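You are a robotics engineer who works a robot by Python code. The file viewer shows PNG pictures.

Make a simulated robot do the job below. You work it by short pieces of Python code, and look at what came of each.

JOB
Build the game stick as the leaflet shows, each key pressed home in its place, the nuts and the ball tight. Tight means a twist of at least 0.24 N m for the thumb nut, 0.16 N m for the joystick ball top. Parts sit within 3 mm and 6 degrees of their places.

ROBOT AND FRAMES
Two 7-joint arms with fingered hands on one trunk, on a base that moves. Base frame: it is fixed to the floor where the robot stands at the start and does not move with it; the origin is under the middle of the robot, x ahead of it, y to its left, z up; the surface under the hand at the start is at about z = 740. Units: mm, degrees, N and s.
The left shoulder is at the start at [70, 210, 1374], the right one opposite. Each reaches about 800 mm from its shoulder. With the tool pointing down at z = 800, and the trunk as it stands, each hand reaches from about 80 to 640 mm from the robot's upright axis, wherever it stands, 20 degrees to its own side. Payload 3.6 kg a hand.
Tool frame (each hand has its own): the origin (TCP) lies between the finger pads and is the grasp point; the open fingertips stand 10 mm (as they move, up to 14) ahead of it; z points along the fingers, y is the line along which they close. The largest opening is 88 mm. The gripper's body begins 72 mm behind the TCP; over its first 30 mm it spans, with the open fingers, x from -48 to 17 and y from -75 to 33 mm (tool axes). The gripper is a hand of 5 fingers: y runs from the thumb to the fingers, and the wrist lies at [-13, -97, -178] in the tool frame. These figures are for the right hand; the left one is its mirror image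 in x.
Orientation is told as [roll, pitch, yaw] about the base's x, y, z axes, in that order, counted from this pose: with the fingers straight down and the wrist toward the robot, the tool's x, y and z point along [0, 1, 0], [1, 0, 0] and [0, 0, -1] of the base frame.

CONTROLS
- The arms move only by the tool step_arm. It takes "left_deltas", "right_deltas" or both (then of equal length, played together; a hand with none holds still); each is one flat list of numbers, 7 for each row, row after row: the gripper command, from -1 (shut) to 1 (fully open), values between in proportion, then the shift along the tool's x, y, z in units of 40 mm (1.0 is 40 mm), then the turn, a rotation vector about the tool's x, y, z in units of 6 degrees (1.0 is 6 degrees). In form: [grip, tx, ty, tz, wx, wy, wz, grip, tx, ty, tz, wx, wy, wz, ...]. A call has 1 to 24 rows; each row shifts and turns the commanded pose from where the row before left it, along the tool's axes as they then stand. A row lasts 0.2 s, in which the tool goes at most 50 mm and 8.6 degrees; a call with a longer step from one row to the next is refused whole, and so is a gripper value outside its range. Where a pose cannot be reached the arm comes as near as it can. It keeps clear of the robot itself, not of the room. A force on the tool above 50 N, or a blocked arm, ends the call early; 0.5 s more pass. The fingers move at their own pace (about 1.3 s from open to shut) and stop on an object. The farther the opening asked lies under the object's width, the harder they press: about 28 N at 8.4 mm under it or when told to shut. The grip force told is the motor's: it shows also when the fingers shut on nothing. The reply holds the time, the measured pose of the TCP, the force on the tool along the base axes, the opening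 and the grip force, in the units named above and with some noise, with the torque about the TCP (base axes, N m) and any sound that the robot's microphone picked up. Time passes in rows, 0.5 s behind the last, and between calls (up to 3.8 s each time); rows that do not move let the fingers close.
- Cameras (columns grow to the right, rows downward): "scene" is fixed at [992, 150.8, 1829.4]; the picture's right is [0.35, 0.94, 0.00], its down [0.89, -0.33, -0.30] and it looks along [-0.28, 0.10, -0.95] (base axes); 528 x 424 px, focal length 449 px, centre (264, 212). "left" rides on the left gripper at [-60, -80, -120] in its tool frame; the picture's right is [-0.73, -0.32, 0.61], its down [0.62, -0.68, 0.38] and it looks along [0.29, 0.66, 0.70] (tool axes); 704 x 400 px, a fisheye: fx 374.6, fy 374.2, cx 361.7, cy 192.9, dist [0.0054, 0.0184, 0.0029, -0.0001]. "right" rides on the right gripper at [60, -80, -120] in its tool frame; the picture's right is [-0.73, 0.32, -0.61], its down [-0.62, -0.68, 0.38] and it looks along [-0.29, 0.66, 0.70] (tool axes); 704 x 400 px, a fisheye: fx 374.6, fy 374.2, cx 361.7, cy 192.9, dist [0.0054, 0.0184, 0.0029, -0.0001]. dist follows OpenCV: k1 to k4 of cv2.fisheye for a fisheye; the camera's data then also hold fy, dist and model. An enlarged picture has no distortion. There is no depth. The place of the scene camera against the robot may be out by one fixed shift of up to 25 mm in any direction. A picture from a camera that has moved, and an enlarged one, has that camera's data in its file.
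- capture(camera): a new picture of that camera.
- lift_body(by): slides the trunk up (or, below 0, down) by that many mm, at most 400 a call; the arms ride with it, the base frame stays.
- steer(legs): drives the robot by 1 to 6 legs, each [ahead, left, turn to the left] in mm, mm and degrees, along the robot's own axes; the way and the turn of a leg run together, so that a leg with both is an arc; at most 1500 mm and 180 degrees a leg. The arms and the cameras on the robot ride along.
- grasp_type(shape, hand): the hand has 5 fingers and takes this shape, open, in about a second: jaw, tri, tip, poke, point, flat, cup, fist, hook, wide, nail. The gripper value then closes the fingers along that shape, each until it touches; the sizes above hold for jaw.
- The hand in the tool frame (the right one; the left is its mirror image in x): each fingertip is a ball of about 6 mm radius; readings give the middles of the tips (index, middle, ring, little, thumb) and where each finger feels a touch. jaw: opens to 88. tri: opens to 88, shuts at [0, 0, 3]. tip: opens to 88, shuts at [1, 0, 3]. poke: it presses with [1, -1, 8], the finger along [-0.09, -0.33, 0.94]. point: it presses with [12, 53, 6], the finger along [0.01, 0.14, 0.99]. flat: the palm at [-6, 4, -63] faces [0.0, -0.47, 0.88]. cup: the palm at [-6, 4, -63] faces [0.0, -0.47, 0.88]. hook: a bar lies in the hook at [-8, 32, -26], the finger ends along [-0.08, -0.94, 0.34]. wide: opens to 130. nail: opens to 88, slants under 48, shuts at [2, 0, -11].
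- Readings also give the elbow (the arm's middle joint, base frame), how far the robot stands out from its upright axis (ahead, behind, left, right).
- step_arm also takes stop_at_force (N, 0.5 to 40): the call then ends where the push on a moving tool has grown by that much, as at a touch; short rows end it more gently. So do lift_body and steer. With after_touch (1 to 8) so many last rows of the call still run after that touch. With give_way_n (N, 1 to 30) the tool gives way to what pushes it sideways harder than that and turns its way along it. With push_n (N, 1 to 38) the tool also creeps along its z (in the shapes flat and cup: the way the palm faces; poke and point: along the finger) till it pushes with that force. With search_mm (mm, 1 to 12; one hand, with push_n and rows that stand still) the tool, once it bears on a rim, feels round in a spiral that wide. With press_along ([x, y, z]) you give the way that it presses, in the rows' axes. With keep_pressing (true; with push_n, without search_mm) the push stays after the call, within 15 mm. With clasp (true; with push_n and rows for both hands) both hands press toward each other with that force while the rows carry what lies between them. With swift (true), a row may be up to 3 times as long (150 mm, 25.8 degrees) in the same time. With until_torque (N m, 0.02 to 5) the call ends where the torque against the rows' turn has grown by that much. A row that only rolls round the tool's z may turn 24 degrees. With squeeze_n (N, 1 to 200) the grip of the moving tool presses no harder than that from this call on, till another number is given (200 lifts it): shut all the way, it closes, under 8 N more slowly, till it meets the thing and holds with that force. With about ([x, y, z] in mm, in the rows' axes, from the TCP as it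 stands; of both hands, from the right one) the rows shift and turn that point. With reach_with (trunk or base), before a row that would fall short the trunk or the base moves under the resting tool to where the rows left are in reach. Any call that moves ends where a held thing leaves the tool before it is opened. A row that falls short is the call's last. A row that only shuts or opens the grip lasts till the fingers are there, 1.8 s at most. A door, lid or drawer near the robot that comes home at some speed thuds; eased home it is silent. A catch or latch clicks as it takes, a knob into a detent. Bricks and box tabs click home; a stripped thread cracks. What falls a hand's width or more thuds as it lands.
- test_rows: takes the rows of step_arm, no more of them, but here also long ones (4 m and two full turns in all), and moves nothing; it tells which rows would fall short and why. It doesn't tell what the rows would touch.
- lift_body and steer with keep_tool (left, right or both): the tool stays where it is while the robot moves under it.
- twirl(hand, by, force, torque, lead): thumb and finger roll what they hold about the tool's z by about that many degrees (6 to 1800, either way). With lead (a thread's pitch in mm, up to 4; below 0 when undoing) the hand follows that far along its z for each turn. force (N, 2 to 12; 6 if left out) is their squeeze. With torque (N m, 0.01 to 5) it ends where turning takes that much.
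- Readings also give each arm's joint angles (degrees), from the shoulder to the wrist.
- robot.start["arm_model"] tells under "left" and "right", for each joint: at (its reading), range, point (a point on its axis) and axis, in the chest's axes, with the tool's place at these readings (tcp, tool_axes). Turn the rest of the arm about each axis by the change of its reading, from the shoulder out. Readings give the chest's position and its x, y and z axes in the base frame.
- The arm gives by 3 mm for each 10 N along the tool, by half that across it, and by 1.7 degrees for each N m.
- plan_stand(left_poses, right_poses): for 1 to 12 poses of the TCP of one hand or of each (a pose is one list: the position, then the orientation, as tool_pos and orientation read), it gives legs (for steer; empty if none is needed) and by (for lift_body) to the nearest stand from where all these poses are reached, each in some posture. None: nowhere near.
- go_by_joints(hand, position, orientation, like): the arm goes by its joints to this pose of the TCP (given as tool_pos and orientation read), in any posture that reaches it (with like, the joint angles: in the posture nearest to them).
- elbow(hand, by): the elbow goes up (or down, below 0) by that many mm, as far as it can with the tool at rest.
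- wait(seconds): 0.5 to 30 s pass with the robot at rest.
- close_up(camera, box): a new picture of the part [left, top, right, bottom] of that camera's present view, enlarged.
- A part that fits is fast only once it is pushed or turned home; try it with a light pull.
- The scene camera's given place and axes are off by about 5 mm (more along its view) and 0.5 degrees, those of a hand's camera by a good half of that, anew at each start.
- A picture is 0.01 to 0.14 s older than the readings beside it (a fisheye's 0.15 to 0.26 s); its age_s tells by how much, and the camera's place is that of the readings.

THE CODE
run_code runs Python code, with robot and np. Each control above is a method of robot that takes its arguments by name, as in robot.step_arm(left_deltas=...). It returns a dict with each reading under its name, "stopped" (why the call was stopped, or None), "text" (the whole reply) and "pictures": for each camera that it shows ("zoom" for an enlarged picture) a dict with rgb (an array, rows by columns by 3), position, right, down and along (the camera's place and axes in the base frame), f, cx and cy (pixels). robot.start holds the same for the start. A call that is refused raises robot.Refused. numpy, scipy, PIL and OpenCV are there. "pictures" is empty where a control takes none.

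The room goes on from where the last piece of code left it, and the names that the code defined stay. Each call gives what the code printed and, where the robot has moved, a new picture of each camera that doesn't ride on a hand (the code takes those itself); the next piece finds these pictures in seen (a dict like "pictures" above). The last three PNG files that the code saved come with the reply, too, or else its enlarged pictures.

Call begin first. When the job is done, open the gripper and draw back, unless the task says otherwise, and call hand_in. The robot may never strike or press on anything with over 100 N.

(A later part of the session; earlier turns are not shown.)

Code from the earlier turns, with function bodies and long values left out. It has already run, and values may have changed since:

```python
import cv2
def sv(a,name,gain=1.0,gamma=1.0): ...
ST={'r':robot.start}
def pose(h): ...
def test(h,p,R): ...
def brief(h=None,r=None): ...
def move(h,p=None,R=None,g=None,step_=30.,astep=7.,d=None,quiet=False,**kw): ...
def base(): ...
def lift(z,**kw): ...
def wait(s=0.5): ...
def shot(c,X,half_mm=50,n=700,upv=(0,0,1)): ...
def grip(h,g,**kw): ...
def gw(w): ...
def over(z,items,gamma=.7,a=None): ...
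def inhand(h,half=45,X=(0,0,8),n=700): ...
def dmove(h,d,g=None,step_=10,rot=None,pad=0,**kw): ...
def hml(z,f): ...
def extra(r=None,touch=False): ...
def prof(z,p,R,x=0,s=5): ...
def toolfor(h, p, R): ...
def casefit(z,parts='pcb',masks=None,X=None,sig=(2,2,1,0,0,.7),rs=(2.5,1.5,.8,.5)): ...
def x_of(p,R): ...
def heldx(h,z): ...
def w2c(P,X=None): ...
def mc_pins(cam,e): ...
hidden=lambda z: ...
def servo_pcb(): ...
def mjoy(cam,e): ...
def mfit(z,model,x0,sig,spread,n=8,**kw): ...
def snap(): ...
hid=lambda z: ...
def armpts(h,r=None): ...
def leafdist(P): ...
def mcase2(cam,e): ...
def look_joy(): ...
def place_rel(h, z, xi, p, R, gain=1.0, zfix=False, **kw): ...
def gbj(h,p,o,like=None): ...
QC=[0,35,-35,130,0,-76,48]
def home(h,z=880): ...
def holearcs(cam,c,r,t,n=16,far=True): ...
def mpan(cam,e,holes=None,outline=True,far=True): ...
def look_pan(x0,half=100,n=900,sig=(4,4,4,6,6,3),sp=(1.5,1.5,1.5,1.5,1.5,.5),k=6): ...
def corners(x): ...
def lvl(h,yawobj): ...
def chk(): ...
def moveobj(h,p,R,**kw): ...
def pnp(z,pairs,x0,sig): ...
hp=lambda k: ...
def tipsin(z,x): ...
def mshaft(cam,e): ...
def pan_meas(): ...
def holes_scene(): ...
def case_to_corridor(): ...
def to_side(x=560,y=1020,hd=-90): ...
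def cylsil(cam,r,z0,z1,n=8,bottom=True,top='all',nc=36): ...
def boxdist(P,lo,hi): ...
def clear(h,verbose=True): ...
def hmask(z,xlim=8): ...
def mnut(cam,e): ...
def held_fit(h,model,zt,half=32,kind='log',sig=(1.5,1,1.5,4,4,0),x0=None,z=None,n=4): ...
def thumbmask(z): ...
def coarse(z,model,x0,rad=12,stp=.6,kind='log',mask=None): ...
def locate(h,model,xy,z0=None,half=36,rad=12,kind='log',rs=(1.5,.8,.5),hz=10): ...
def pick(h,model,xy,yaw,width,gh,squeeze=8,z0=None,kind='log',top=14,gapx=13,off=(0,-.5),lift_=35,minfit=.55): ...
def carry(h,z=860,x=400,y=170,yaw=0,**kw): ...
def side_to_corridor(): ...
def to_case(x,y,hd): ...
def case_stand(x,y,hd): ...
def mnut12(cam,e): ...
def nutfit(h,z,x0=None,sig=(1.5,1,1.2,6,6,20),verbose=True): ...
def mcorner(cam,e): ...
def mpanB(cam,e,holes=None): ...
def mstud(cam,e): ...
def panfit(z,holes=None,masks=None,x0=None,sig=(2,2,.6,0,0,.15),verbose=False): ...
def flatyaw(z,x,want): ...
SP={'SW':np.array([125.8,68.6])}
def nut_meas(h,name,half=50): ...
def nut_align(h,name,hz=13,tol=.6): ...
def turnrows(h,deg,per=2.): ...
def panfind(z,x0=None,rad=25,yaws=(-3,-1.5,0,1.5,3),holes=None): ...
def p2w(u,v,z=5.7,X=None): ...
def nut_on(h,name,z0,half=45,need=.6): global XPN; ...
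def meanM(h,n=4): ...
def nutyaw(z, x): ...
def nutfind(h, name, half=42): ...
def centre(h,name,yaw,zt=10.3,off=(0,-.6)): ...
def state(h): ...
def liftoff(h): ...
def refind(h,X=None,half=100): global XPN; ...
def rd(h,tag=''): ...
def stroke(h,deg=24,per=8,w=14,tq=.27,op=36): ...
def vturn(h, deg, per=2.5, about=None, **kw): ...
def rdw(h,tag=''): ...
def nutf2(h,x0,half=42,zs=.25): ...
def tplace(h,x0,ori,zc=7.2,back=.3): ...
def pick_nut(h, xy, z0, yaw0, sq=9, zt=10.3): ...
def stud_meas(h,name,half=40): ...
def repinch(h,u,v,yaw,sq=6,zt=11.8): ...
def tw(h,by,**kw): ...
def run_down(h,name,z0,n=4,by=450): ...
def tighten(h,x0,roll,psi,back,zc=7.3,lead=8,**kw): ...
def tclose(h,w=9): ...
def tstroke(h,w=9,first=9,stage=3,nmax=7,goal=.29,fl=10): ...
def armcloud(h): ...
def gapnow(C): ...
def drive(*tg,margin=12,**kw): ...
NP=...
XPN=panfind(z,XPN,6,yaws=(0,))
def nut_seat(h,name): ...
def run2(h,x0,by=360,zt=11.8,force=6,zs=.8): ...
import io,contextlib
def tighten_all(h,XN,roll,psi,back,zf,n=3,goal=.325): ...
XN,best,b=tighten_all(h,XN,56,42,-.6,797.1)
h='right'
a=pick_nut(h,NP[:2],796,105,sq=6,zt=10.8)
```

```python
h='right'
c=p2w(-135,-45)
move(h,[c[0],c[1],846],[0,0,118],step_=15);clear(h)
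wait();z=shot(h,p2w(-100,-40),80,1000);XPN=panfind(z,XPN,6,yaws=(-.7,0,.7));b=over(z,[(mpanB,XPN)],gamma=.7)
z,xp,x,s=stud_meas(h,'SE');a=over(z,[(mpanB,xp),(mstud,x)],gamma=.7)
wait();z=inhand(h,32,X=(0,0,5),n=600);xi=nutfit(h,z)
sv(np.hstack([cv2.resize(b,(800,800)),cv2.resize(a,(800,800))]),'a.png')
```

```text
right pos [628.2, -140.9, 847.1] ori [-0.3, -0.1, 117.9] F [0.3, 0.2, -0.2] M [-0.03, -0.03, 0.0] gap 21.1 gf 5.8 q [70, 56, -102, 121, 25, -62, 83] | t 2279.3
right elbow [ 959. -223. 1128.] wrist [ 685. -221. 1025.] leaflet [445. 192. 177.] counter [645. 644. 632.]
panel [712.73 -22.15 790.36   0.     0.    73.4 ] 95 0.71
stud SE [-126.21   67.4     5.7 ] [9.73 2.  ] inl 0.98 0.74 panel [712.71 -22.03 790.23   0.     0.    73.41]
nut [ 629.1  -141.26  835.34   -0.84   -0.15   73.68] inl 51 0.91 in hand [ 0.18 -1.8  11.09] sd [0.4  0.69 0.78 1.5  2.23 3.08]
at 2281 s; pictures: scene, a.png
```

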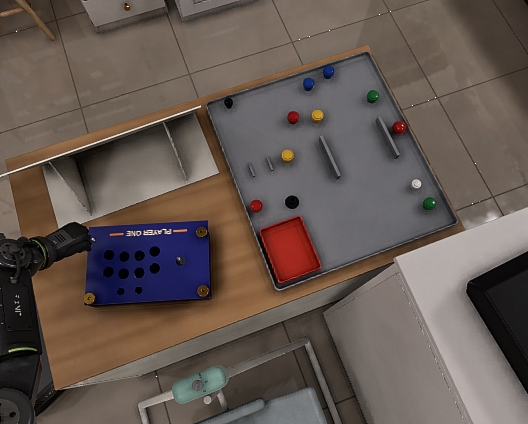

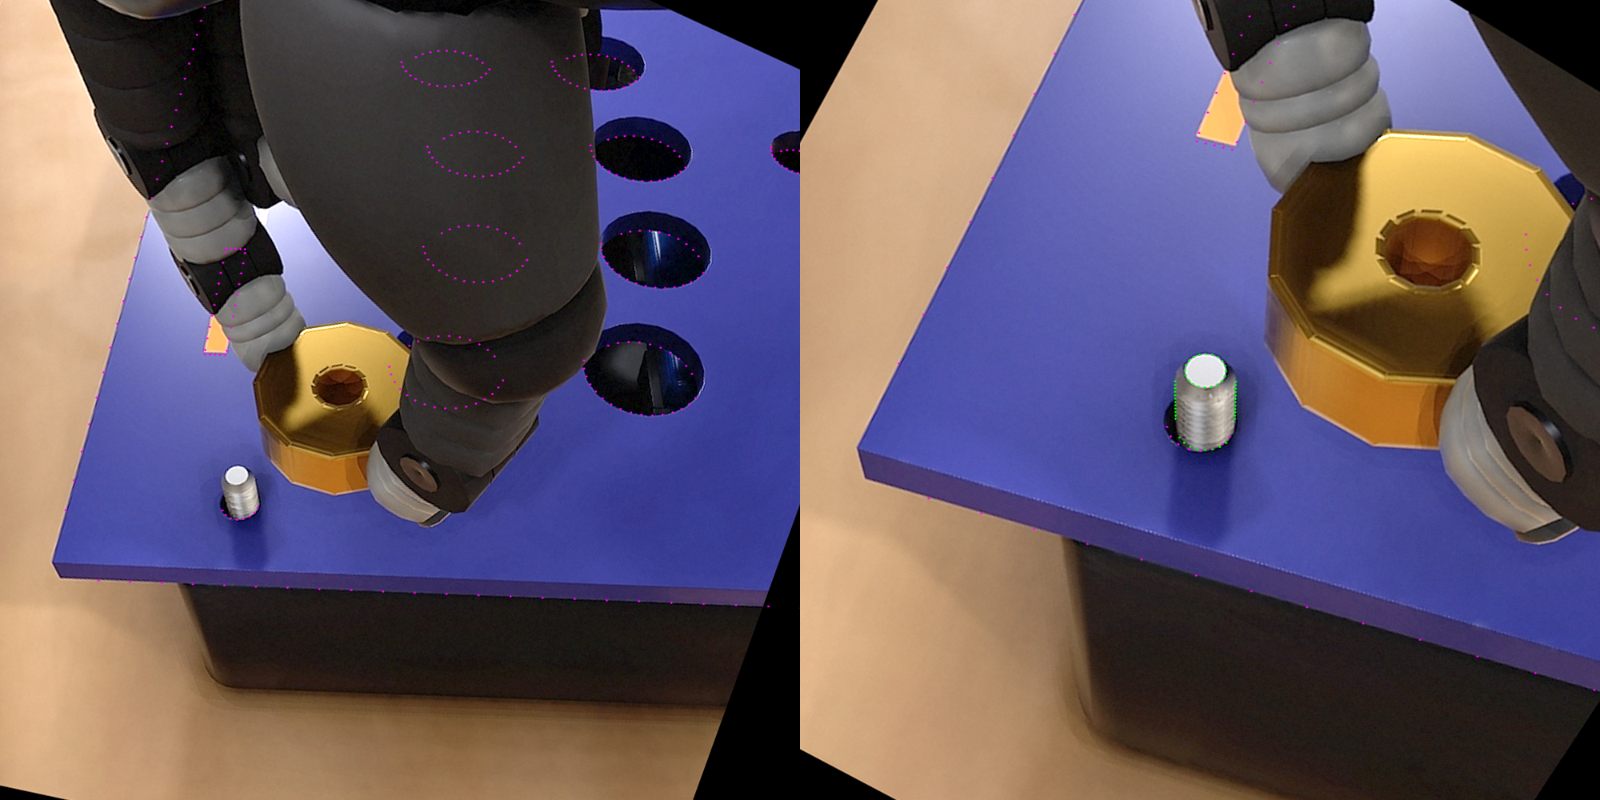

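```python
h='right'
SP['SE']=np.array([-126.1,67.4])
c=p2w(-126,-68);move(h,[c[0],c[1],828],[0,0,118],step_=8,quiet=True)
z,xp,xi,c=nut_align(h,'SE',hz=14)
if np.hypot(*c[:2])<.9:
    r=dmove(h,[0,0,-(c[2]-2)],step_=1.5,stop_at_force=2);rdw(h,'down')
    z,xp,xi,c=nut_meas(h,'SE')
sv(over(z,[(mpanB,xp),(mnut12,xi)],gamma=.6),'a.png');clear(h)
```

```text
nut-stud [-0.41 -1.24 20.79] tilt [-1.34  0.43] inl 0.82 0.89 in hand [ 0.19 -1.84 11.06]
nut-stud [ 0.06 -1.19 13.78] tilt [-1.31  0.29] inl 0.83 0.86 in hand [ 0.21 -1.83 11.05]
nut-stud [ 0.04 -0.13 14.52] tilt [-1.32  0.48] inl 0.81 0.82 in hand [ 0.23 -1.81 11.06]
down p [610.3, -123.9, 814.1] o [0.0, -0.1, 117.9] F [-0.3 -0.1  1. ] M [-0.03, -0.01, 0.02] gap 21.2 6.0 [[-0.1, 15.8, 4.3], [-0.1, -17.3, 1.6]] [[-0.1, 11.9, 2.8], [-0.1, -13.8, 1.7]]  stopped in row 8 (right hand): the force on the tool changed by as much as was asked; the commanded pose now lies on the row's line, as far along as the tool got
nut-stud [-1.5  -0.01  6.06] tilt [-1.68  0.73] inl 0.64 0.89 in hand [ 0.23 -1.71 10.92]
right elbow [ 937. -218. 1109.] wrist [ 669. -205.  991.] leaflet [432. 176. 173.] counter [639. 637. 625.]
at 2288 s; pictures: scene, a.png
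```

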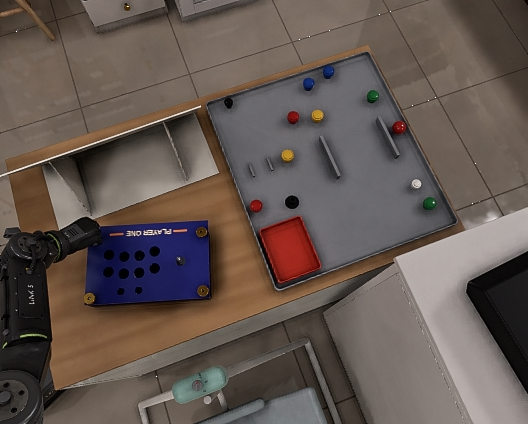

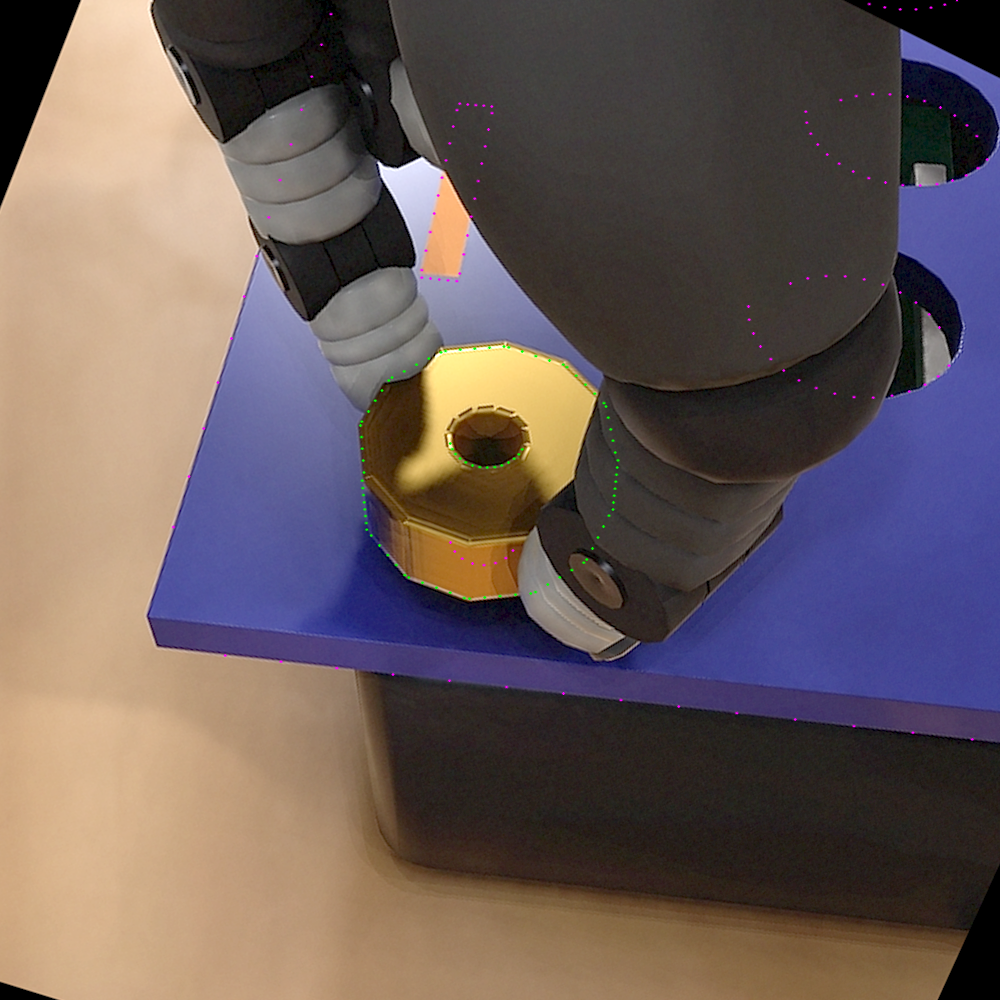

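```python
h='right'
r=tw(h,360,lead=1.0)
x=np.r_[xi[:2],800.8,0,0,0];z,x=nutf2(h,x,zs=.8);a=over(z,[(mnut12,x)],gamma=.6)
z,x,r=run2(h,x,720,zs=.4);b=over(z,[(mnut12,x)],gamma=.6)
sv(np.hstack([a,b]),'a.png')
```

```text
right pos [611.3, -123.7, 811.8] ori [0.0, -0.1, 117.9] F [-0.5, -1.1, -0.5] M [-0.03, 0.02, 0.0] gap 27.4 gf 0.1 q [66, 51, -102, 112, 23, -58, 83] | t 2308.3
  >> fingers rolled: 361.0
  >> strokes: 10
nut [ 611.46 -126.46  800.67] yaw 0.4 0.56 inl 0.82
nut [ 611.32 -125.72  800.66] yaw 0.7 0.53 inl 0.78
 d [ 0.49 -0.81  1.37]
nut [ 611.78 -124.44  800.71] yaw 0.5 0.56 inl 0.81
 d [ 0.35  0.1  -0.69]
right pos [610.6, -124.8, 811.6] ori [0.0, -0.1, 117.9] F [-0.1, -0.2, -0.7] M [0.01, -0.01, 0.02] gap 26.3 gf 0.1 q [66, 51, -102, 112, 22, -58, 83] | t 2350.6
  >> fingers rolled: 723.0
  >> strokes: 19
nut [ 611.22 -126.03  798.66] yaw 20.3 0.59 inl 0.85
at 2351 s; pictures: scene, a.png
```

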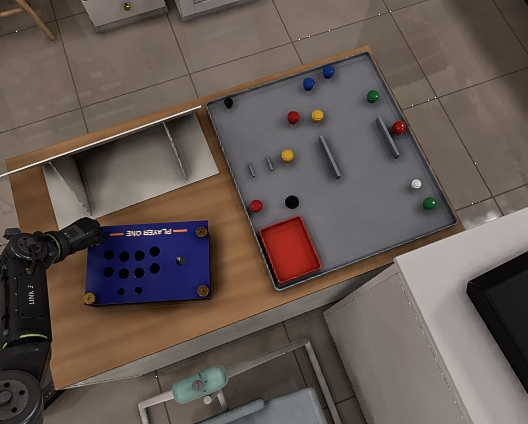

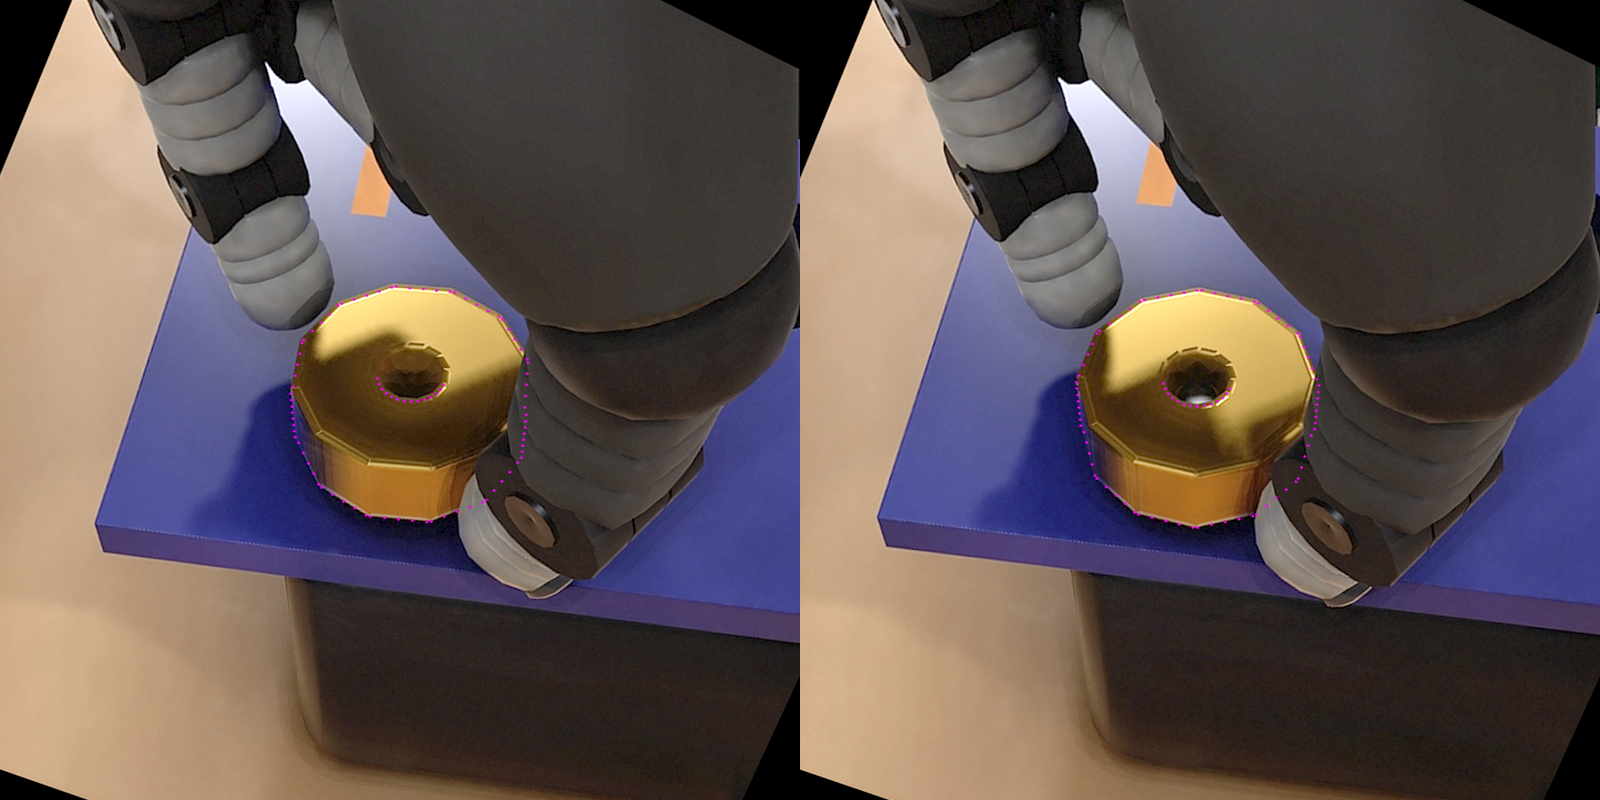

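```python
h='right'
grip(h,gw(34));move(h,pose(h)[0],[0,0,135],quiet=True);clear(h)
for k in range(6):
    x[2]=max(x[2],797.3)
    for it in range(3):
        z,x=nutf2(h,x,zs=.3);d=x[:3]-z['tR']@np.array([0,-1.0,0])+[0,0,11.5]-z['tp']
        if np.hypot(*d[:2])<1.1 and abs(d[2])<1.3:break
        dmove(h,d*.9,step_=3,stop_at_force=2.5,pad=1)
    r=tw(h,150,lead=1.0,torque=.08);x[2]-=.4
    if r['stopped'] or abs(r[h+'_orientation'][2]-135)>5 or r.get('fingers rolled',0)<125:break
x[2]=max(x[2],797.3);dmove(h,[0,0,30],step_=5,stop_at_force=4);grip(h,gw(36));z,x=nutf2(h,np.r_[p2w(-126,-67.4)[:2],x[2:]],zs=.5);XN=x.copy()
sv(over(z,[(mnut12,x)],gamma=.6),'a.png')
```

```text
right elbow [ 948. -219. 1122.] wrist [ 689. -184.  990.] leaflet [439. 197. 186.] counter [641. 629. 625.]
nut [ 612.44 -125.54  798.69] yaw 20.6 0.54 inl 0.94
nut [ 611.44 -126.03  798.71] yaw 21.0 0.57 inl 1.0
nut [ 611.53 -125.37  798.74] yaw 20.7 0.51 inl 0.92
right pos [611.9, -124.8, 811.2] ori [0.3, 0.1, 135.1] F [-0.3, -0.1, -0.7] M [-0.01, 0.02, -0.02] gap 41.9 gf 0.0 q [68, 54, -104, 110, 28, -42, 64] | t 2377.0
  >> fingers rolled: 133.0
  >> strokes: 4
  >> stopped: the twist at the wrist rose to the torque asked for
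nut [ 611.37 -123.91  798.35] yaw 25.6 0.68 inl 0.92
at 2380 s; pictures: scene, a.png
```

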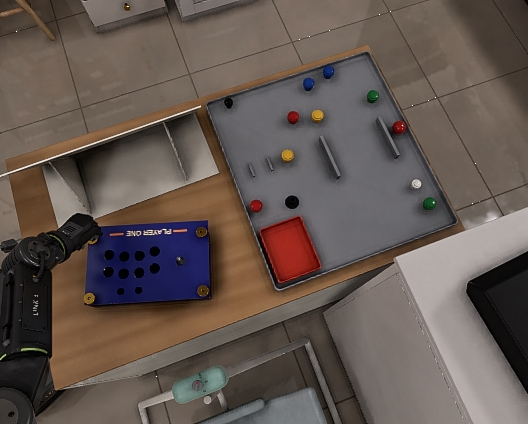

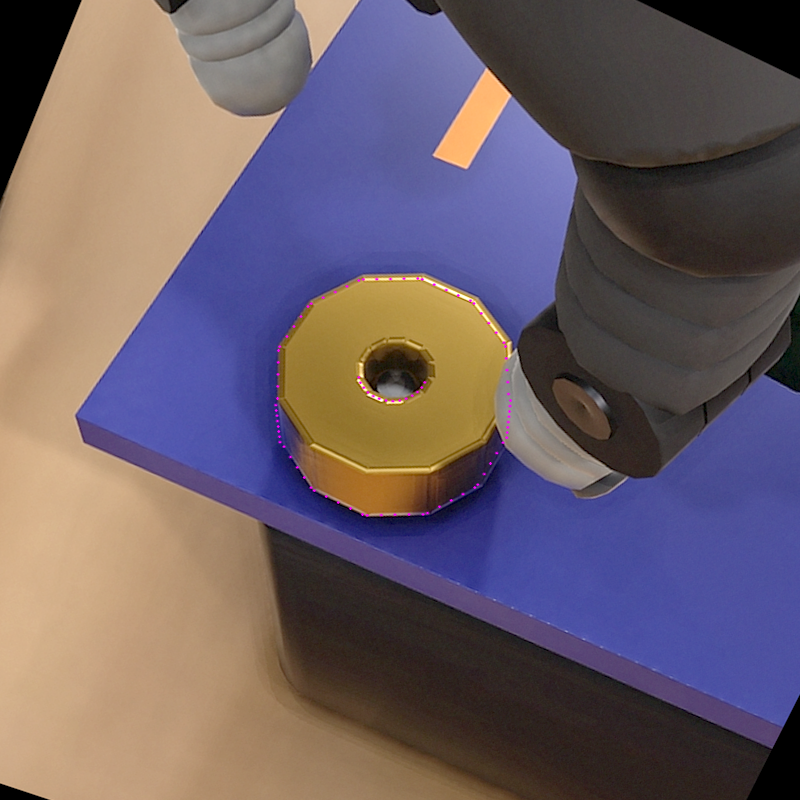

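```python
h='right'
XN[2]=797.4
move(h,XN[:3]+[0,0,70],[0,0,135],step_=10,quiet=True)
drive((600,-850,115),keep_tool='right');clear(h);brief(h);clear('left')
for ori in ([-56,0,172],[-56,0,125]):test(h,XN[:3]+[0,0,10],ori)
move(h,XN[:3]+[0,0,70],[0,0,160],step_=10,astep=6,quiet=True)
move(h,XN[:3]+[0,0,60],[-56,0,160],step_=10,astep=5,stop_at_force=8);clear(h)
z,x,a=tplace(h,XN,[-56,0,168],zc=7.5,back=-1.0);XN=x.copy()
wait();z=shot(h,x[:3]+[0,0,6],42,800);sv(np.hstack([a,over(z,[(mnut12,x)],gamma=.6)]),'a.png')
```

```text
base [ 594.6 -840.9  115.1] t 2386.1
right elbow [ 850. -398. 1149.] wrist [ 690. -176. 1047.] leaflet [425. 201. 165.] counter [825. 639. 618.]
right pos [613.1, -116.2, 866.5] ori [-0.2, 0.3, 135.4] F [0.1, 0.2, 0.2] M [-0.02, -0.02, 0.0] gap 36.1 gf 0.1 q [77, 47, -99, 63, 94, -32, -5] | t 2386.1
left elbow [  89. -837. 1100.] wrist [ 307. -643. 1072.] leaflet [686. 468. 357.] counter [1401. 1227. 1163.]
every row is in reach
right fingertips at the last pose, as now bent (base frame): [[588.0, -119.0, 807.0], [610.0, -154.0, 836.0], [614.0, -152.0, 851.0], [615.0, -151.0, 863.0], [637.0, -126.0, 807.0]]
every row is in reach
right fingertips at the last pose, as now bent (base frame): [[600.0, -103.0, 806.0], [589.0, -144.0, 836.0], [593.0, -145.0, 851.0], [595.0, -145.0, 863.0], [628.0, -144.0, 806.0]]
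right pos [609.2, -124.3, 857.2] ori [-55.8, 0.3, 159.8] F [0.5, -0.6, -0.1] M [0.01, 0.01, 0.01] gap 36.1 gf 0.0 q [56, 50, -84, 86, -4, -38, 23] | t 2390.8
right elbow [ 882. -431. 1086.] wrist [ 654. -290.  969.] leaflet [451. 180. 166.] counter [852. 758. 626.]
nut [ 611.71 -125.46  797.49] yaw 25.2 0.52 inl 1.0
 d [ -1.5   -1.24 -14.68] fw -1.5
 d [ 0.17 -0.02  0.14] fw 0.0
at 2397 s; pictures: scene, a.png
```

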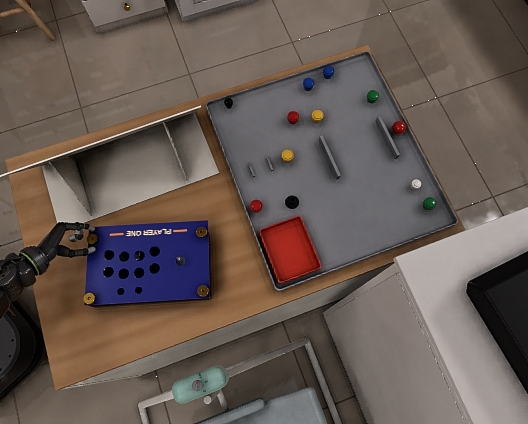

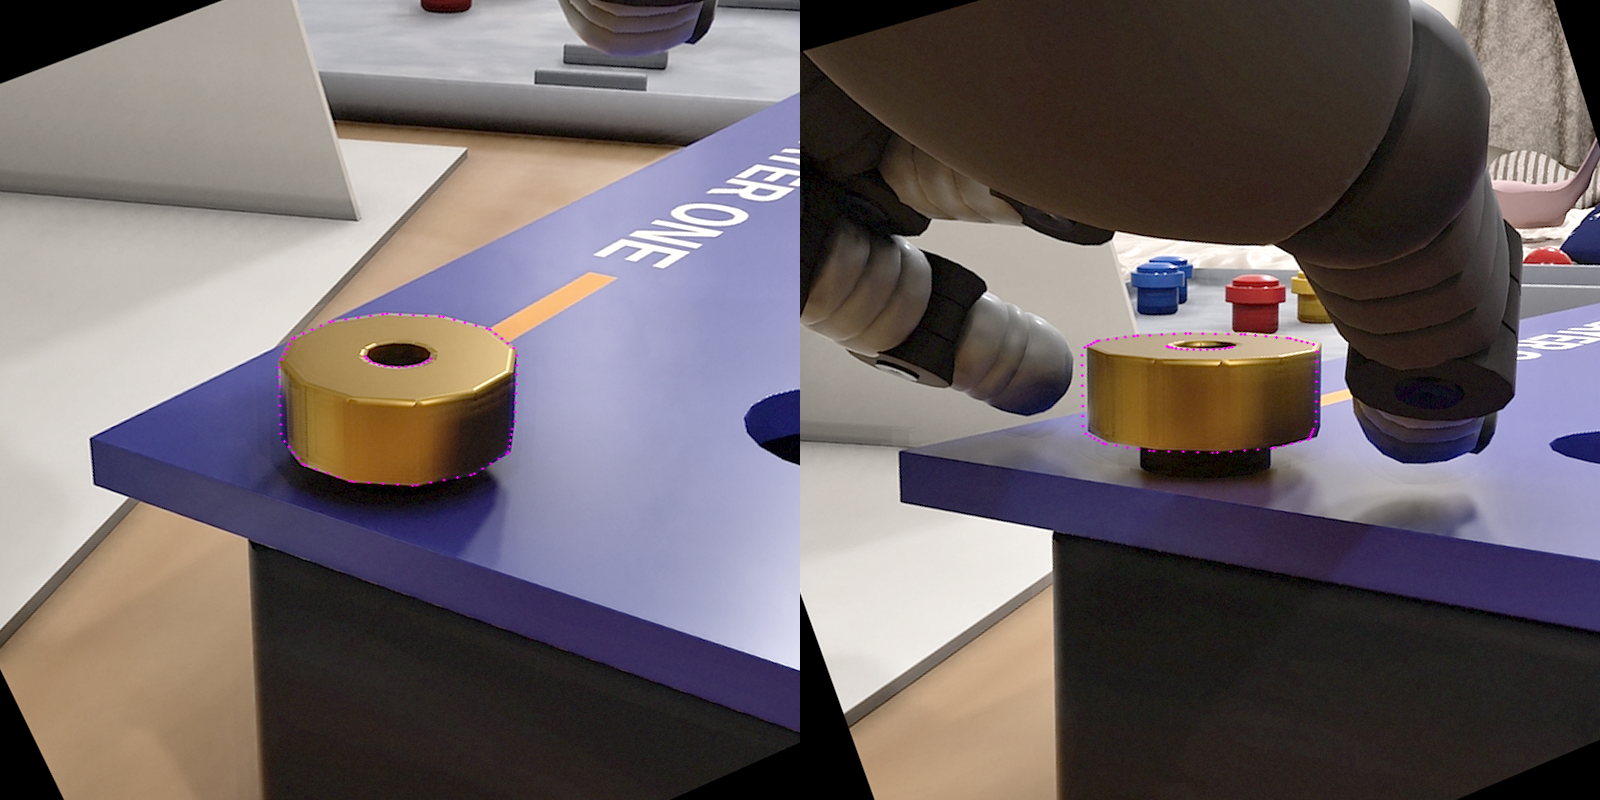

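```python
h='right'
XN,best,b=tighten_all(h,XN,-56,170,-.9,797.2,n=4);sv(b,'a.png')
```

```text
nut [ 612.09 -124.54  797.34] yaw 25.0 0.52 inl 0.96
start yaw 168.0
nut [ 612.38 -124.84  797.46] yaw 25.1 0.52 inl 0.97
   e 0.6 gap 18.3 f 0.9
    159.2 Mz 0.07 F [-3.9  3.   2.1] 18.2 
    156.5 Mz 0.16 F [-2.8  3.8  0.8] 18.1 
    153.5 Mz 0.19 F [-0.7  2.8  2.1] 18.1 
    150.2 Mz 0.2 F [-1.7  3.1  1.2] 18.1 
    147.3 Mz 0.2 F [-1.9  3.   0.5] 17.9 
    144.3 Mz 0.18 F [-0.1  3.1  1.3] 17.4 
    141.4 Mz 0.18 F [-1.3  2.7  0.9] 17.4 
    138.3 Mz 0.22 F [-1.9  2.7  0.8] 17.4 
    135.3 Mz 0.23 F [-2.4  4.1 -0.1] 17.7 
    132.3 Mz 0.21 F [-2.4  3.   2.4] 17.7 
    129.4 Mz 0.25 F [-1.1  2.4  3.5] 17.7 
    126.5 Mz 0.23 F [-1.4  1.5  0.3] 17.7 
best 0.25
right elbow [ 782. -436. 1029.] wrist [ 555. -288.  917.] leaflet [362. 120. 120.] counter [867. 796. 628.]
nut [ 612.09 -126.22  797.3 ] yaw 29.3 0.52 inl 0.98
start yaw 172.29999923706055
nut [ 612.73 -124.09  797.4 ] yaw 29.5 0.53 inl 0.86
   e -0.8 gap 16.9 f 3.3
   e 0.0 gap 18.9 f 1.1
    163.2 Mz 0.12 F [-0.3  1.9  0. ] 18.4 
    160.3 Mz 0.12 F [1.3 1.  1.3] 18.4 
    157.6 Mz 0.2 F [-0.1  1.2  1.1] 18.0 
    154.5 Mz 0.25 F [-1.7  1.8  1. ] 18.0 
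    151.8 Mz 0.23 F [-1.6  0.7  0.7] 18.0 
    148.8 Mz 0.27 F [-1.3  0.1 -0.3] 17.8 
    145.4 Mz 0.28 F [-1.4 -0.3  0.3] 18.1 
   mean 0.27 [-2.54  0.33  0.02]
    142.1 Mz 0.1 F [4.2 2.6 2.4] 17.6 
best 0.27
right elbow [ 831. -444. 1029.] wrist [ 606. -294.  918.] leaflet [407. 160. 159.] counter [868. 780. 622.]
nut [ 612.57 -123.67  797.3 ] yaw 18.3 0.56 inl 0.72
start yaw 161.29999923706055
nut [ 612.24 -125.58  797.32] yaw 18.6 0.56 inl 0.98
   e 0.4 gap 18.4 f 1.9
    152.6 Mz 0.1 F [ 0.9 -0.1 -0.4] 17.8 
    149.6 Mz 0.18 F [0.2 0.7 0.4] 17.9 
    147.0 Mz 0.24 F [-0.2  1.9  0.3] 17.9 
    143.9 Mz 0.22 F [-0.2  0.9 -0.3] 17.2 
    140.9 Mz 0.29 F [-0.2  2.2 -0.5] 17.2 
   mean 0.298 [-0.12  2.53  0.3 ]
    137.9 Mz 0.3 F [0.7 2.6 1.7] 17.2 
   mean 0.295 [0.68 2.53 0.83]
    134.9 Mz -0.07 F [-9.2 -1.2  2.1] 13.8 
best 0.2975
right elbow [ 802. -449. 1014.] wrist [ 570. -299.  916.] leaflet [386. 138. 135.] counter [877. 800. 635.]
nut [ 616.42 -127.95  797.29] yaw 17.2 0.53 inl 0.97
start yaw 160.20000076293945
nut [ 615.86 -127.    797.35] yaw 17.1 0.54 inl 0.96
   e -0.0 gap 17.3 f 0.9
    151.4 Mz 0.12 F [-1.5  1.  -0.6] 16.9 
    148.7 Mz 0.18 F [-0.6  1.9 -0.8] 16.9 
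    145.6 Mz 0.25 F [-0.4  0.9 -0.3] 16.9 
    142.9 Mz 0.29 F [-0.1  3.   0. ] 16.8 
   mean 0.272 [-0.2   3.11  0.02]
    139.9 Mz 0.36 F [-0.6  2.2  0.3] 16.3 
   mean 0.322 [-0.27  2.65 -0.13]
    136.8 Mz 0.28 F [1.4 2.1 0. ] 16.3 
   mean -0.04 [-7.89 -1.61  3.37]
best 0.3225
right elbow [ 813. -454. 1010.] wrist [ 581. -300.  919.] leaflet [397. 145. 143.] counter [881. 795. 633.]
at 2501 s; pictures: scene, a.png
```

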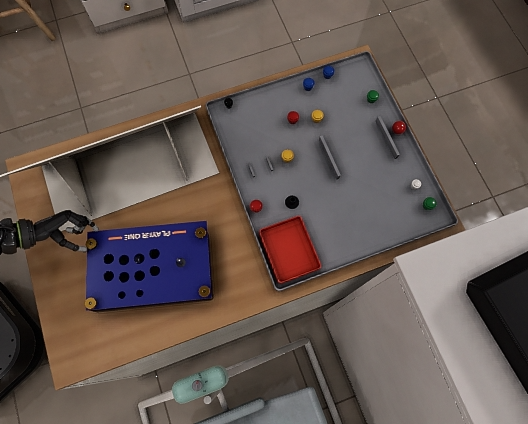

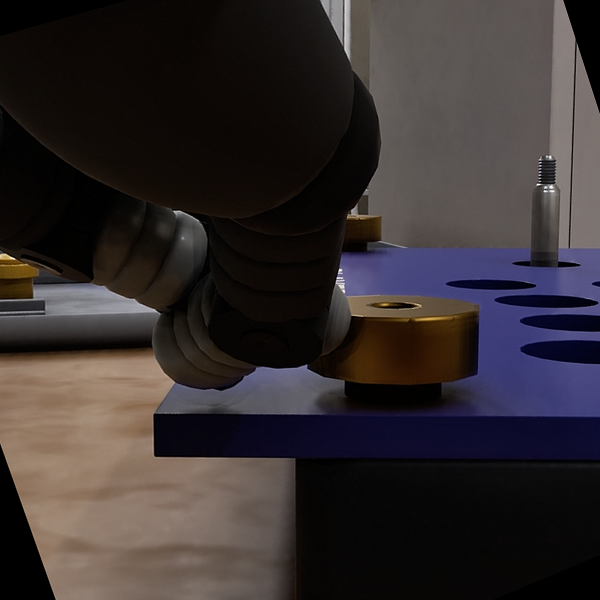

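```python
h='right'
rdw(h)
dmove(h,[0,0,45],step_=6,stop_at_force=4);rdw(h)
move(h,[650,-130,880],[0,0,120],step_=12,astep=5,quiet=True);clear(h)
wait();z=shot(h,p2w(-70,0),110,1000);XPN=panfind(z,XPN+[6,-2,0,0,0,0],14,yaws=(-1,0,1,2,3));print('from start',XPN[:2]-[699.6,.9],XPN[5]-78.6)
z2,x=nutf2(h,np.r_[p2w(-126,-67.4)[:2],797.2,0,0,0])
sv(over(z,[(mpanB,XPN)],gamma=.7),'a.png')
```

```text
p [607.8, -129.5, 809.4] o [-56.1, -0.3, 136.5] F [-3.1 -0.8 -0.3] M [-0.03, 0.01, -0.01] gap 38.9 0.0 [[-0.4, 23.7, 4.0], [-1.5, -28.9, 1.9]] []  
 p [615.0, -128.5, 851.6] o [-56.2, -0.2, 136.1] F [-0.7  0.1  0.5] M [0.01, -0.02, -0.03] gap 33.9 0.1 [[-0.4, 23.7, 4.0], [0.3, -25.3, 3.2]] []  
right elbow [ 884. -444. 1059.] wrist [ 713. -206. 1059.] leaflet [454. 226. 192.] counter [864. 659. 611.]
panel [719.13 -23.31 790.62   0.     0.    75.5 ] 191 0.78
from start [ 19.53 -24.21] -3.0997569364206043
nut [ 622.43 -129.41  797.23] yaw 21.8 0.67 inl 0.77
at 2508 s; pictures: scene, a.png
```

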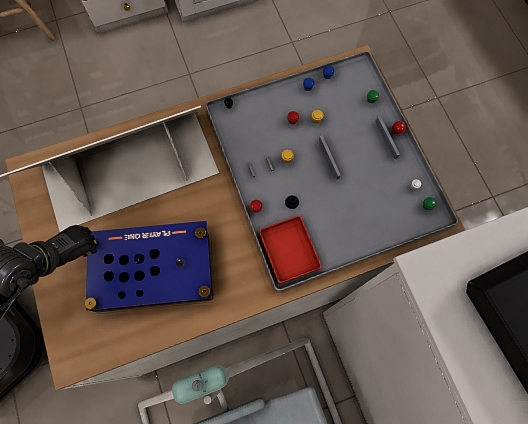

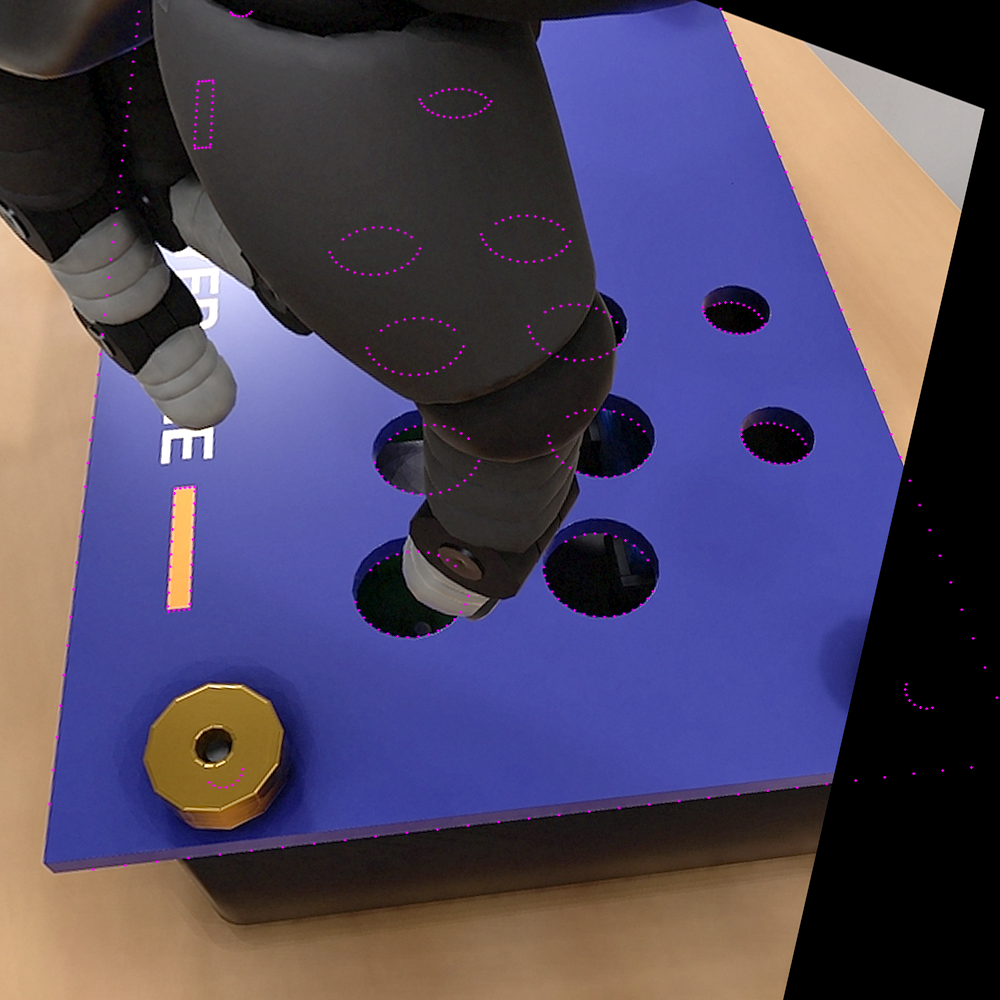

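```python
XSE=x.copy()
carry('right',z=890,quiet=True)
drive((700,-850,115),quiet=True);drive((700,-850,78),quiet=True);drive((705,-775,78));clear('left');clear('right')
h='left'
move(h,XSE[:3]+[0,-10,85],[0,0,70],step_=15,quiet=True);clear(h)
for ori in ([56,0,62],[56,0,20]):test(h,XSE[:3]+[0,0,10],ori)
move(h,XSE[:3]+[0,0,60],[56,0,48],step_=10,astep=5,stop_at_force=8);clear(h);print(gapnow(armcloud(h)))
```

```text
base [ 701.9 -776.1   78.2] t 2516.1
left elbow [ 299. -469. 1096.] wrist [ 590. -445. 1069.] leaflet [329. 245. 210.] counter [1085.  926.  828.]
right elbow [1196. -655. 1093.] wrist [ 939. -516. 1066.] leaflet [713. 540. 510.] counter [1075.  936.  839.]
left elbow [ 358. -415. 1107.] wrist [ 578. -227. 1060.] leaflet [259.  88.  95.] counter [1007.  732.  634.]
every row is in reach
left fingertips at the last pose, as now bent (base frame): [[631.0, -108.0, 807.0], [647.0, -146.0, 837.0], [643.0, -148.0, 852.0], [642.0, -148.0, 863.0], [609.0, -151.0, 808.0]]
every row is in reach
left fingertips at the last pose, as now bent (base frame): [[644.0, -119.0, 807.0], [629.0, -159.0, 837.0], [626.0, -157.0, 852.0], [625.0, -157.0, 863.0], [598.0, -137.0, 807.0]]
left pos [621.5, -129.4, 858.0] ori [56.0, 0.0, 48.4] F [-0.5, -0.1, 0.1] M [0.06, 0.01, 0.0] gap 36.7 gf 0.0 q [66, 35, -99, 91, 0, -72, 38] | t 2522.6
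left elbow [ 414. -395. 1090.] wrist [ 663. -296.  971.] leaflet [211. 136. 173.] counter [959. 760. 626.]
86.80468304593069
at 2523 s; pictures: scene
```

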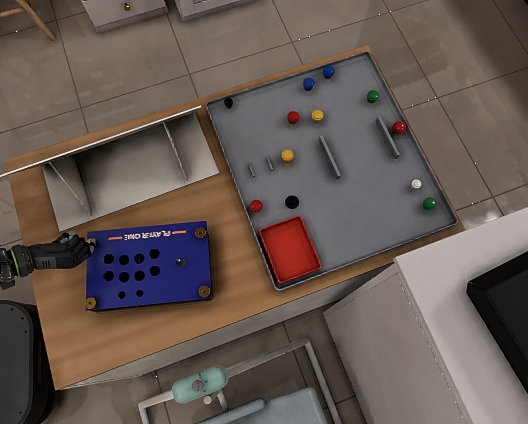

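```python
def tstroke(h,w=9,first=9,stage=3,nmax=7,goal=.29,fl=7.5):
    if not tclose(h,w):raise RuntimeError('no good grip')
    best=0;nb=0
    for k in range(nmax):
        ab=[.8,-2.5,3] if h=='right' else None
        r=vturn(h,first if k==0 else stage,per=3,about=ab,until_torque=goal+.06);m,F=rdw(h,k)
        if m>goal-.05 or r['stopped']:
            M,F=meanM(h,2);m=(2*M[2]+m)/3;print('   mean',round(m,3),F)
        nb+=m>goal-.03
        if r['stopped'] or m>goal or nb>=3 or np.hypot(*F[:2])>fl or m<best-.1:best=max(best,m);break
        best=max(best,m)
    grip(h,gw(36));wait();z=shot(h,pose(h)[0],42,600)
    return best,z['rgb']
h='left'
XSE,best,b=tighten_all(h,XSE,56,55,-.6,797.1,n=1,goal=.32);sv(b,'a.png')
dmove(h,[0,0,42],step_=6,stop_at_force=4);z,x=nutf2(h,XSE)
```

```text
nut [ 622.8  -130.72  797.21] yaw 21.4 0.61 inl 0.92
start yaw 44.39999961853027
nut [ 622.28 -128.6   797.33] yaw 21.8 0.58 inl 0.74
   e -1.1 gap 18.3 f 3.3
   e 0.3 gap 18.1 f 0.5
    35.8 Mz 0.12 F [-3.7  0.4  2.3] 17.8 
    32.9 Mz 0.15 F [-3.6 -0.5  3.1] 17.7 
    30.0 Mz 0.18 F [-3.9  0.   3.2] 17.3 
    27.0 Mz 0.23 F [-4.  -1.   2.4] 17.4 
    23.9 Mz 0.3 F [-3.9  0.9  0.8] 17.9 
   mean 0.31 [-3.98 -0.23  1.06]
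    21.0 Mz 0.34 F [-3.8 -1.4  0.6] 17.9 
   mean 0.31 [-4.07 -1.84  0.51]
    18.2 Mz 0.31 F [-2.8 -0.6  2.3] 18.3 
   mean 0.31 [-3.03 -1.66  0.48]
best 0.31000000000000005
left elbow [ 370. -417. 1087.] wrist [ 575. -296.  918.] leaflet [248. 119. 138.] counter [1002.  794.  627.]
nut [ 621.86 -129.96  797.4 ] yaw 15.9 0.58 inl 0.97
at 2557 s; pictures: scene, a.png
```

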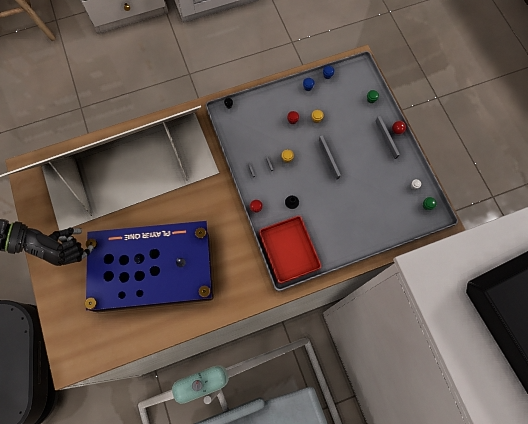

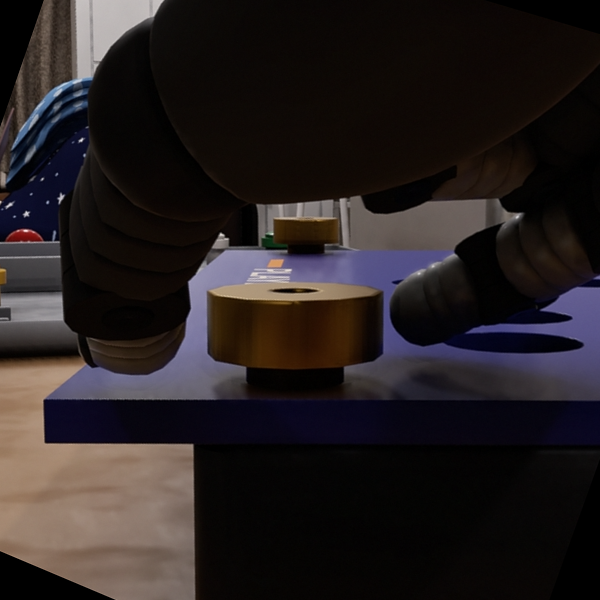

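```python
h='left'
dmove(h,[0,0,25],step_=10)
c=p2w(-125.6,68.6)
move(h,[700,-160,880],[30,0,45],step_=12,astep=5,quiet=True);clear(h)
move(h,[c[0],c[1],855],[0,0,70],step_=12,astep=5,quiet=True);clear(h)
wait();z=shot(h,p2w(-90,30),100,1000);XPN=panfind(z,XPN,5,yaws=(-.7,0,.7))
z,x=nutf2(h,np.r_[p2w(-125.6,68.6)[:2],797.1,0,0,0]);XNE=x.copy();print('rel yaw',(x[5]-XPN[5])%30,'at start of last stroke',(11.7-73.4)%30)
```

```text
left elbow [ 424. -376. 1135.] wrist [ 686. -284. 1043.] leaflet [215. 153. 199.] counter [940. 741. 620.]
left elbow [ 453. -379. 1102.] wrist [ 706. -249. 1035.] leaflet [192. 142. 217.] counter [926. 703. 606.]
panel [719.75 -23.07 790.44   0.     0.    75.5 ] 134 0.59
nut [ 754.87 -162.5   797.12] yaw 0.7 0.64 inl 0.7
rel yaw 15.199767940908629 at start of last stroke 28.299999999999997
at 2563 s; pictures: scene, 2648_zoom.png, 2651_zoom.png
```

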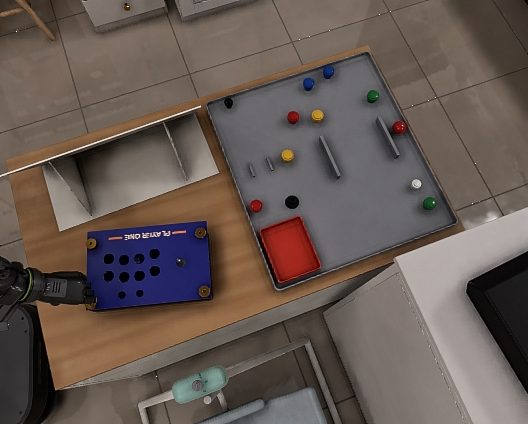

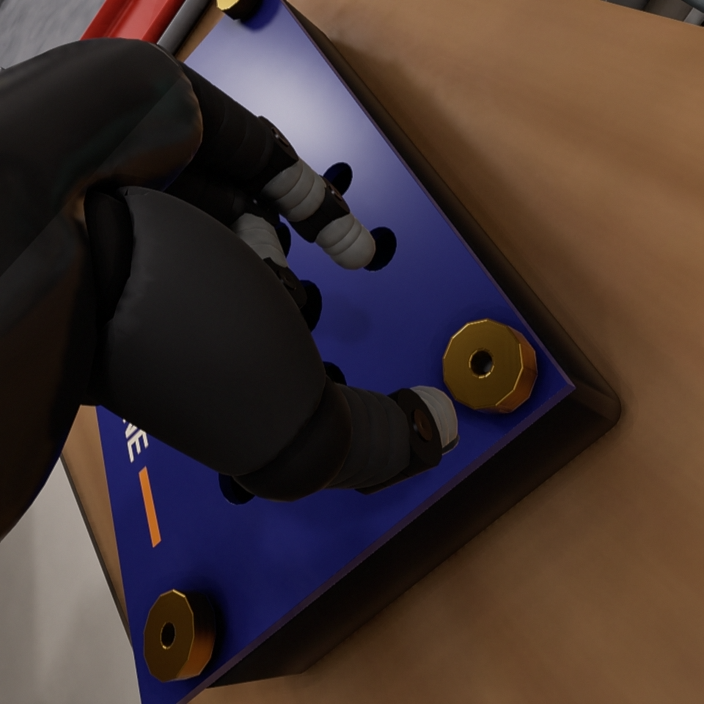

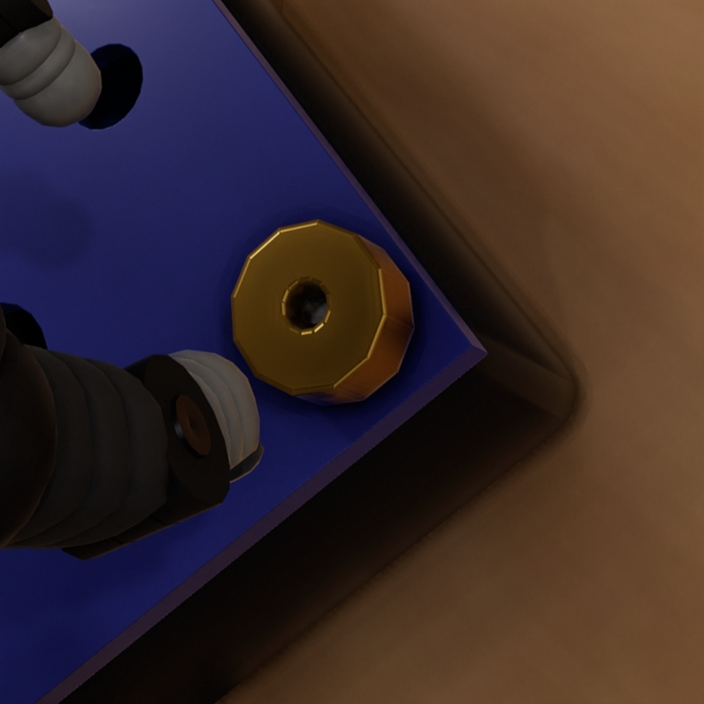

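```python
carry('left',z=890,quiet=True)
case_stand(655,-628,115)
h='right'
c=p2w(125.8,-68.6);XSW=np.r_[c[:2],797.15,0,0,0]
dmove('left',[0,0,30]);dmove(h,[0,0,30]);lift(1150)
move(h,XSW[:3]+[0,0,80],[0,0,130],step_=20,quiet=True);clear(h)
move(h,XSW[:3]+[0,0,60],[0,0,130],step_=20,quiet=True)
wait();z=shot(h,p2w(90,-35),100,1000);XPN=panfind(z,XPN,5,yaws=(-.7,0,.7))
z,x=nutf2(h,XSW);XSW=x.copy();print('rel yaw',(x[5]-XPN[5])%30,'was 16.0')
move(h,XSW[:3]+[0,0,80],[0,0,150],step_=15,astep=6,quiet=True)
move(h,XSW[:3]+[0,0,70],[-56,0,150],step_=15,astep=5,stop_at_force=8);clear(h)
XSW,best,b=tighten_all(h,XSW,-56,148,-.9,797.15,n=1,goal=.315);sv(b,'a.png')
dmove(h,[0,0,42],step_=6,stop_at_force=4);z,x=nutf2(h,XSW)
```

```text
base [ 655.7 -628.4  115.1]
right elbow [ 918. -190. 1105.] wrist [ 756.   48. 1054.] leaflet [408. 267. 226.] counter [611. 406. 386.]
panel [718.4  -22.47 790.19   0.     0.    75.55] 134 0.91
nut [683.03 116.3  797.17] yaw 2.0 0.7 inl 0.78
rel yaw 16.452242553458305 was 16.0
right pos [683.9, 116.0, 869.4] ori [-55.9, -0.2, 149.8] F [0.0, -0.1, -0.9] M [-0.01, 0.0, -0.05] gap 33.9 gf 0.1 q [69, 52, -91, 88, 6, -48, 23] | t 2585.7
right elbow [ 931. -203. 1075.] wrist [697. -56. 978.] leaflet [411. 206. 206.] counter [623. 525. 386.]
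nut [684.25 114.81 797.18] yaw 1.7 0.57 inl 0.84
start yaw 144.70000004768372
nut [683.72 113.78 797.21] yaw 1.8 0.57 inl 0.89
   e 0.5 gap 14.8 f 1.1
    136.2 Mz 0.12 F [-1.8  0.8 -0.1] 15.0 
    133.1 Mz 0.15 F [-1.5  2.4 -0.3] 14.6 
    130.3 Mz 0.25 F [-2.7  3.1  0.1] 14.9 
    127.3 Mz 0.26 F [-4.4  3.9  1. ] 14.9 
    123.5 Mz 0.07 F [1.1 4.4 0.8] 14.4 
best 0.26
right elbow [ 847. -194. 1028.] wrist [623. -43. 917.] leaflet [351. 157. 157.] counter [619. 550. 383.]
nut [684.94 116.15 797.29] yaw 1.9 0.6 inl 0.69
at 2611 s; pictures: scene, a.png
```

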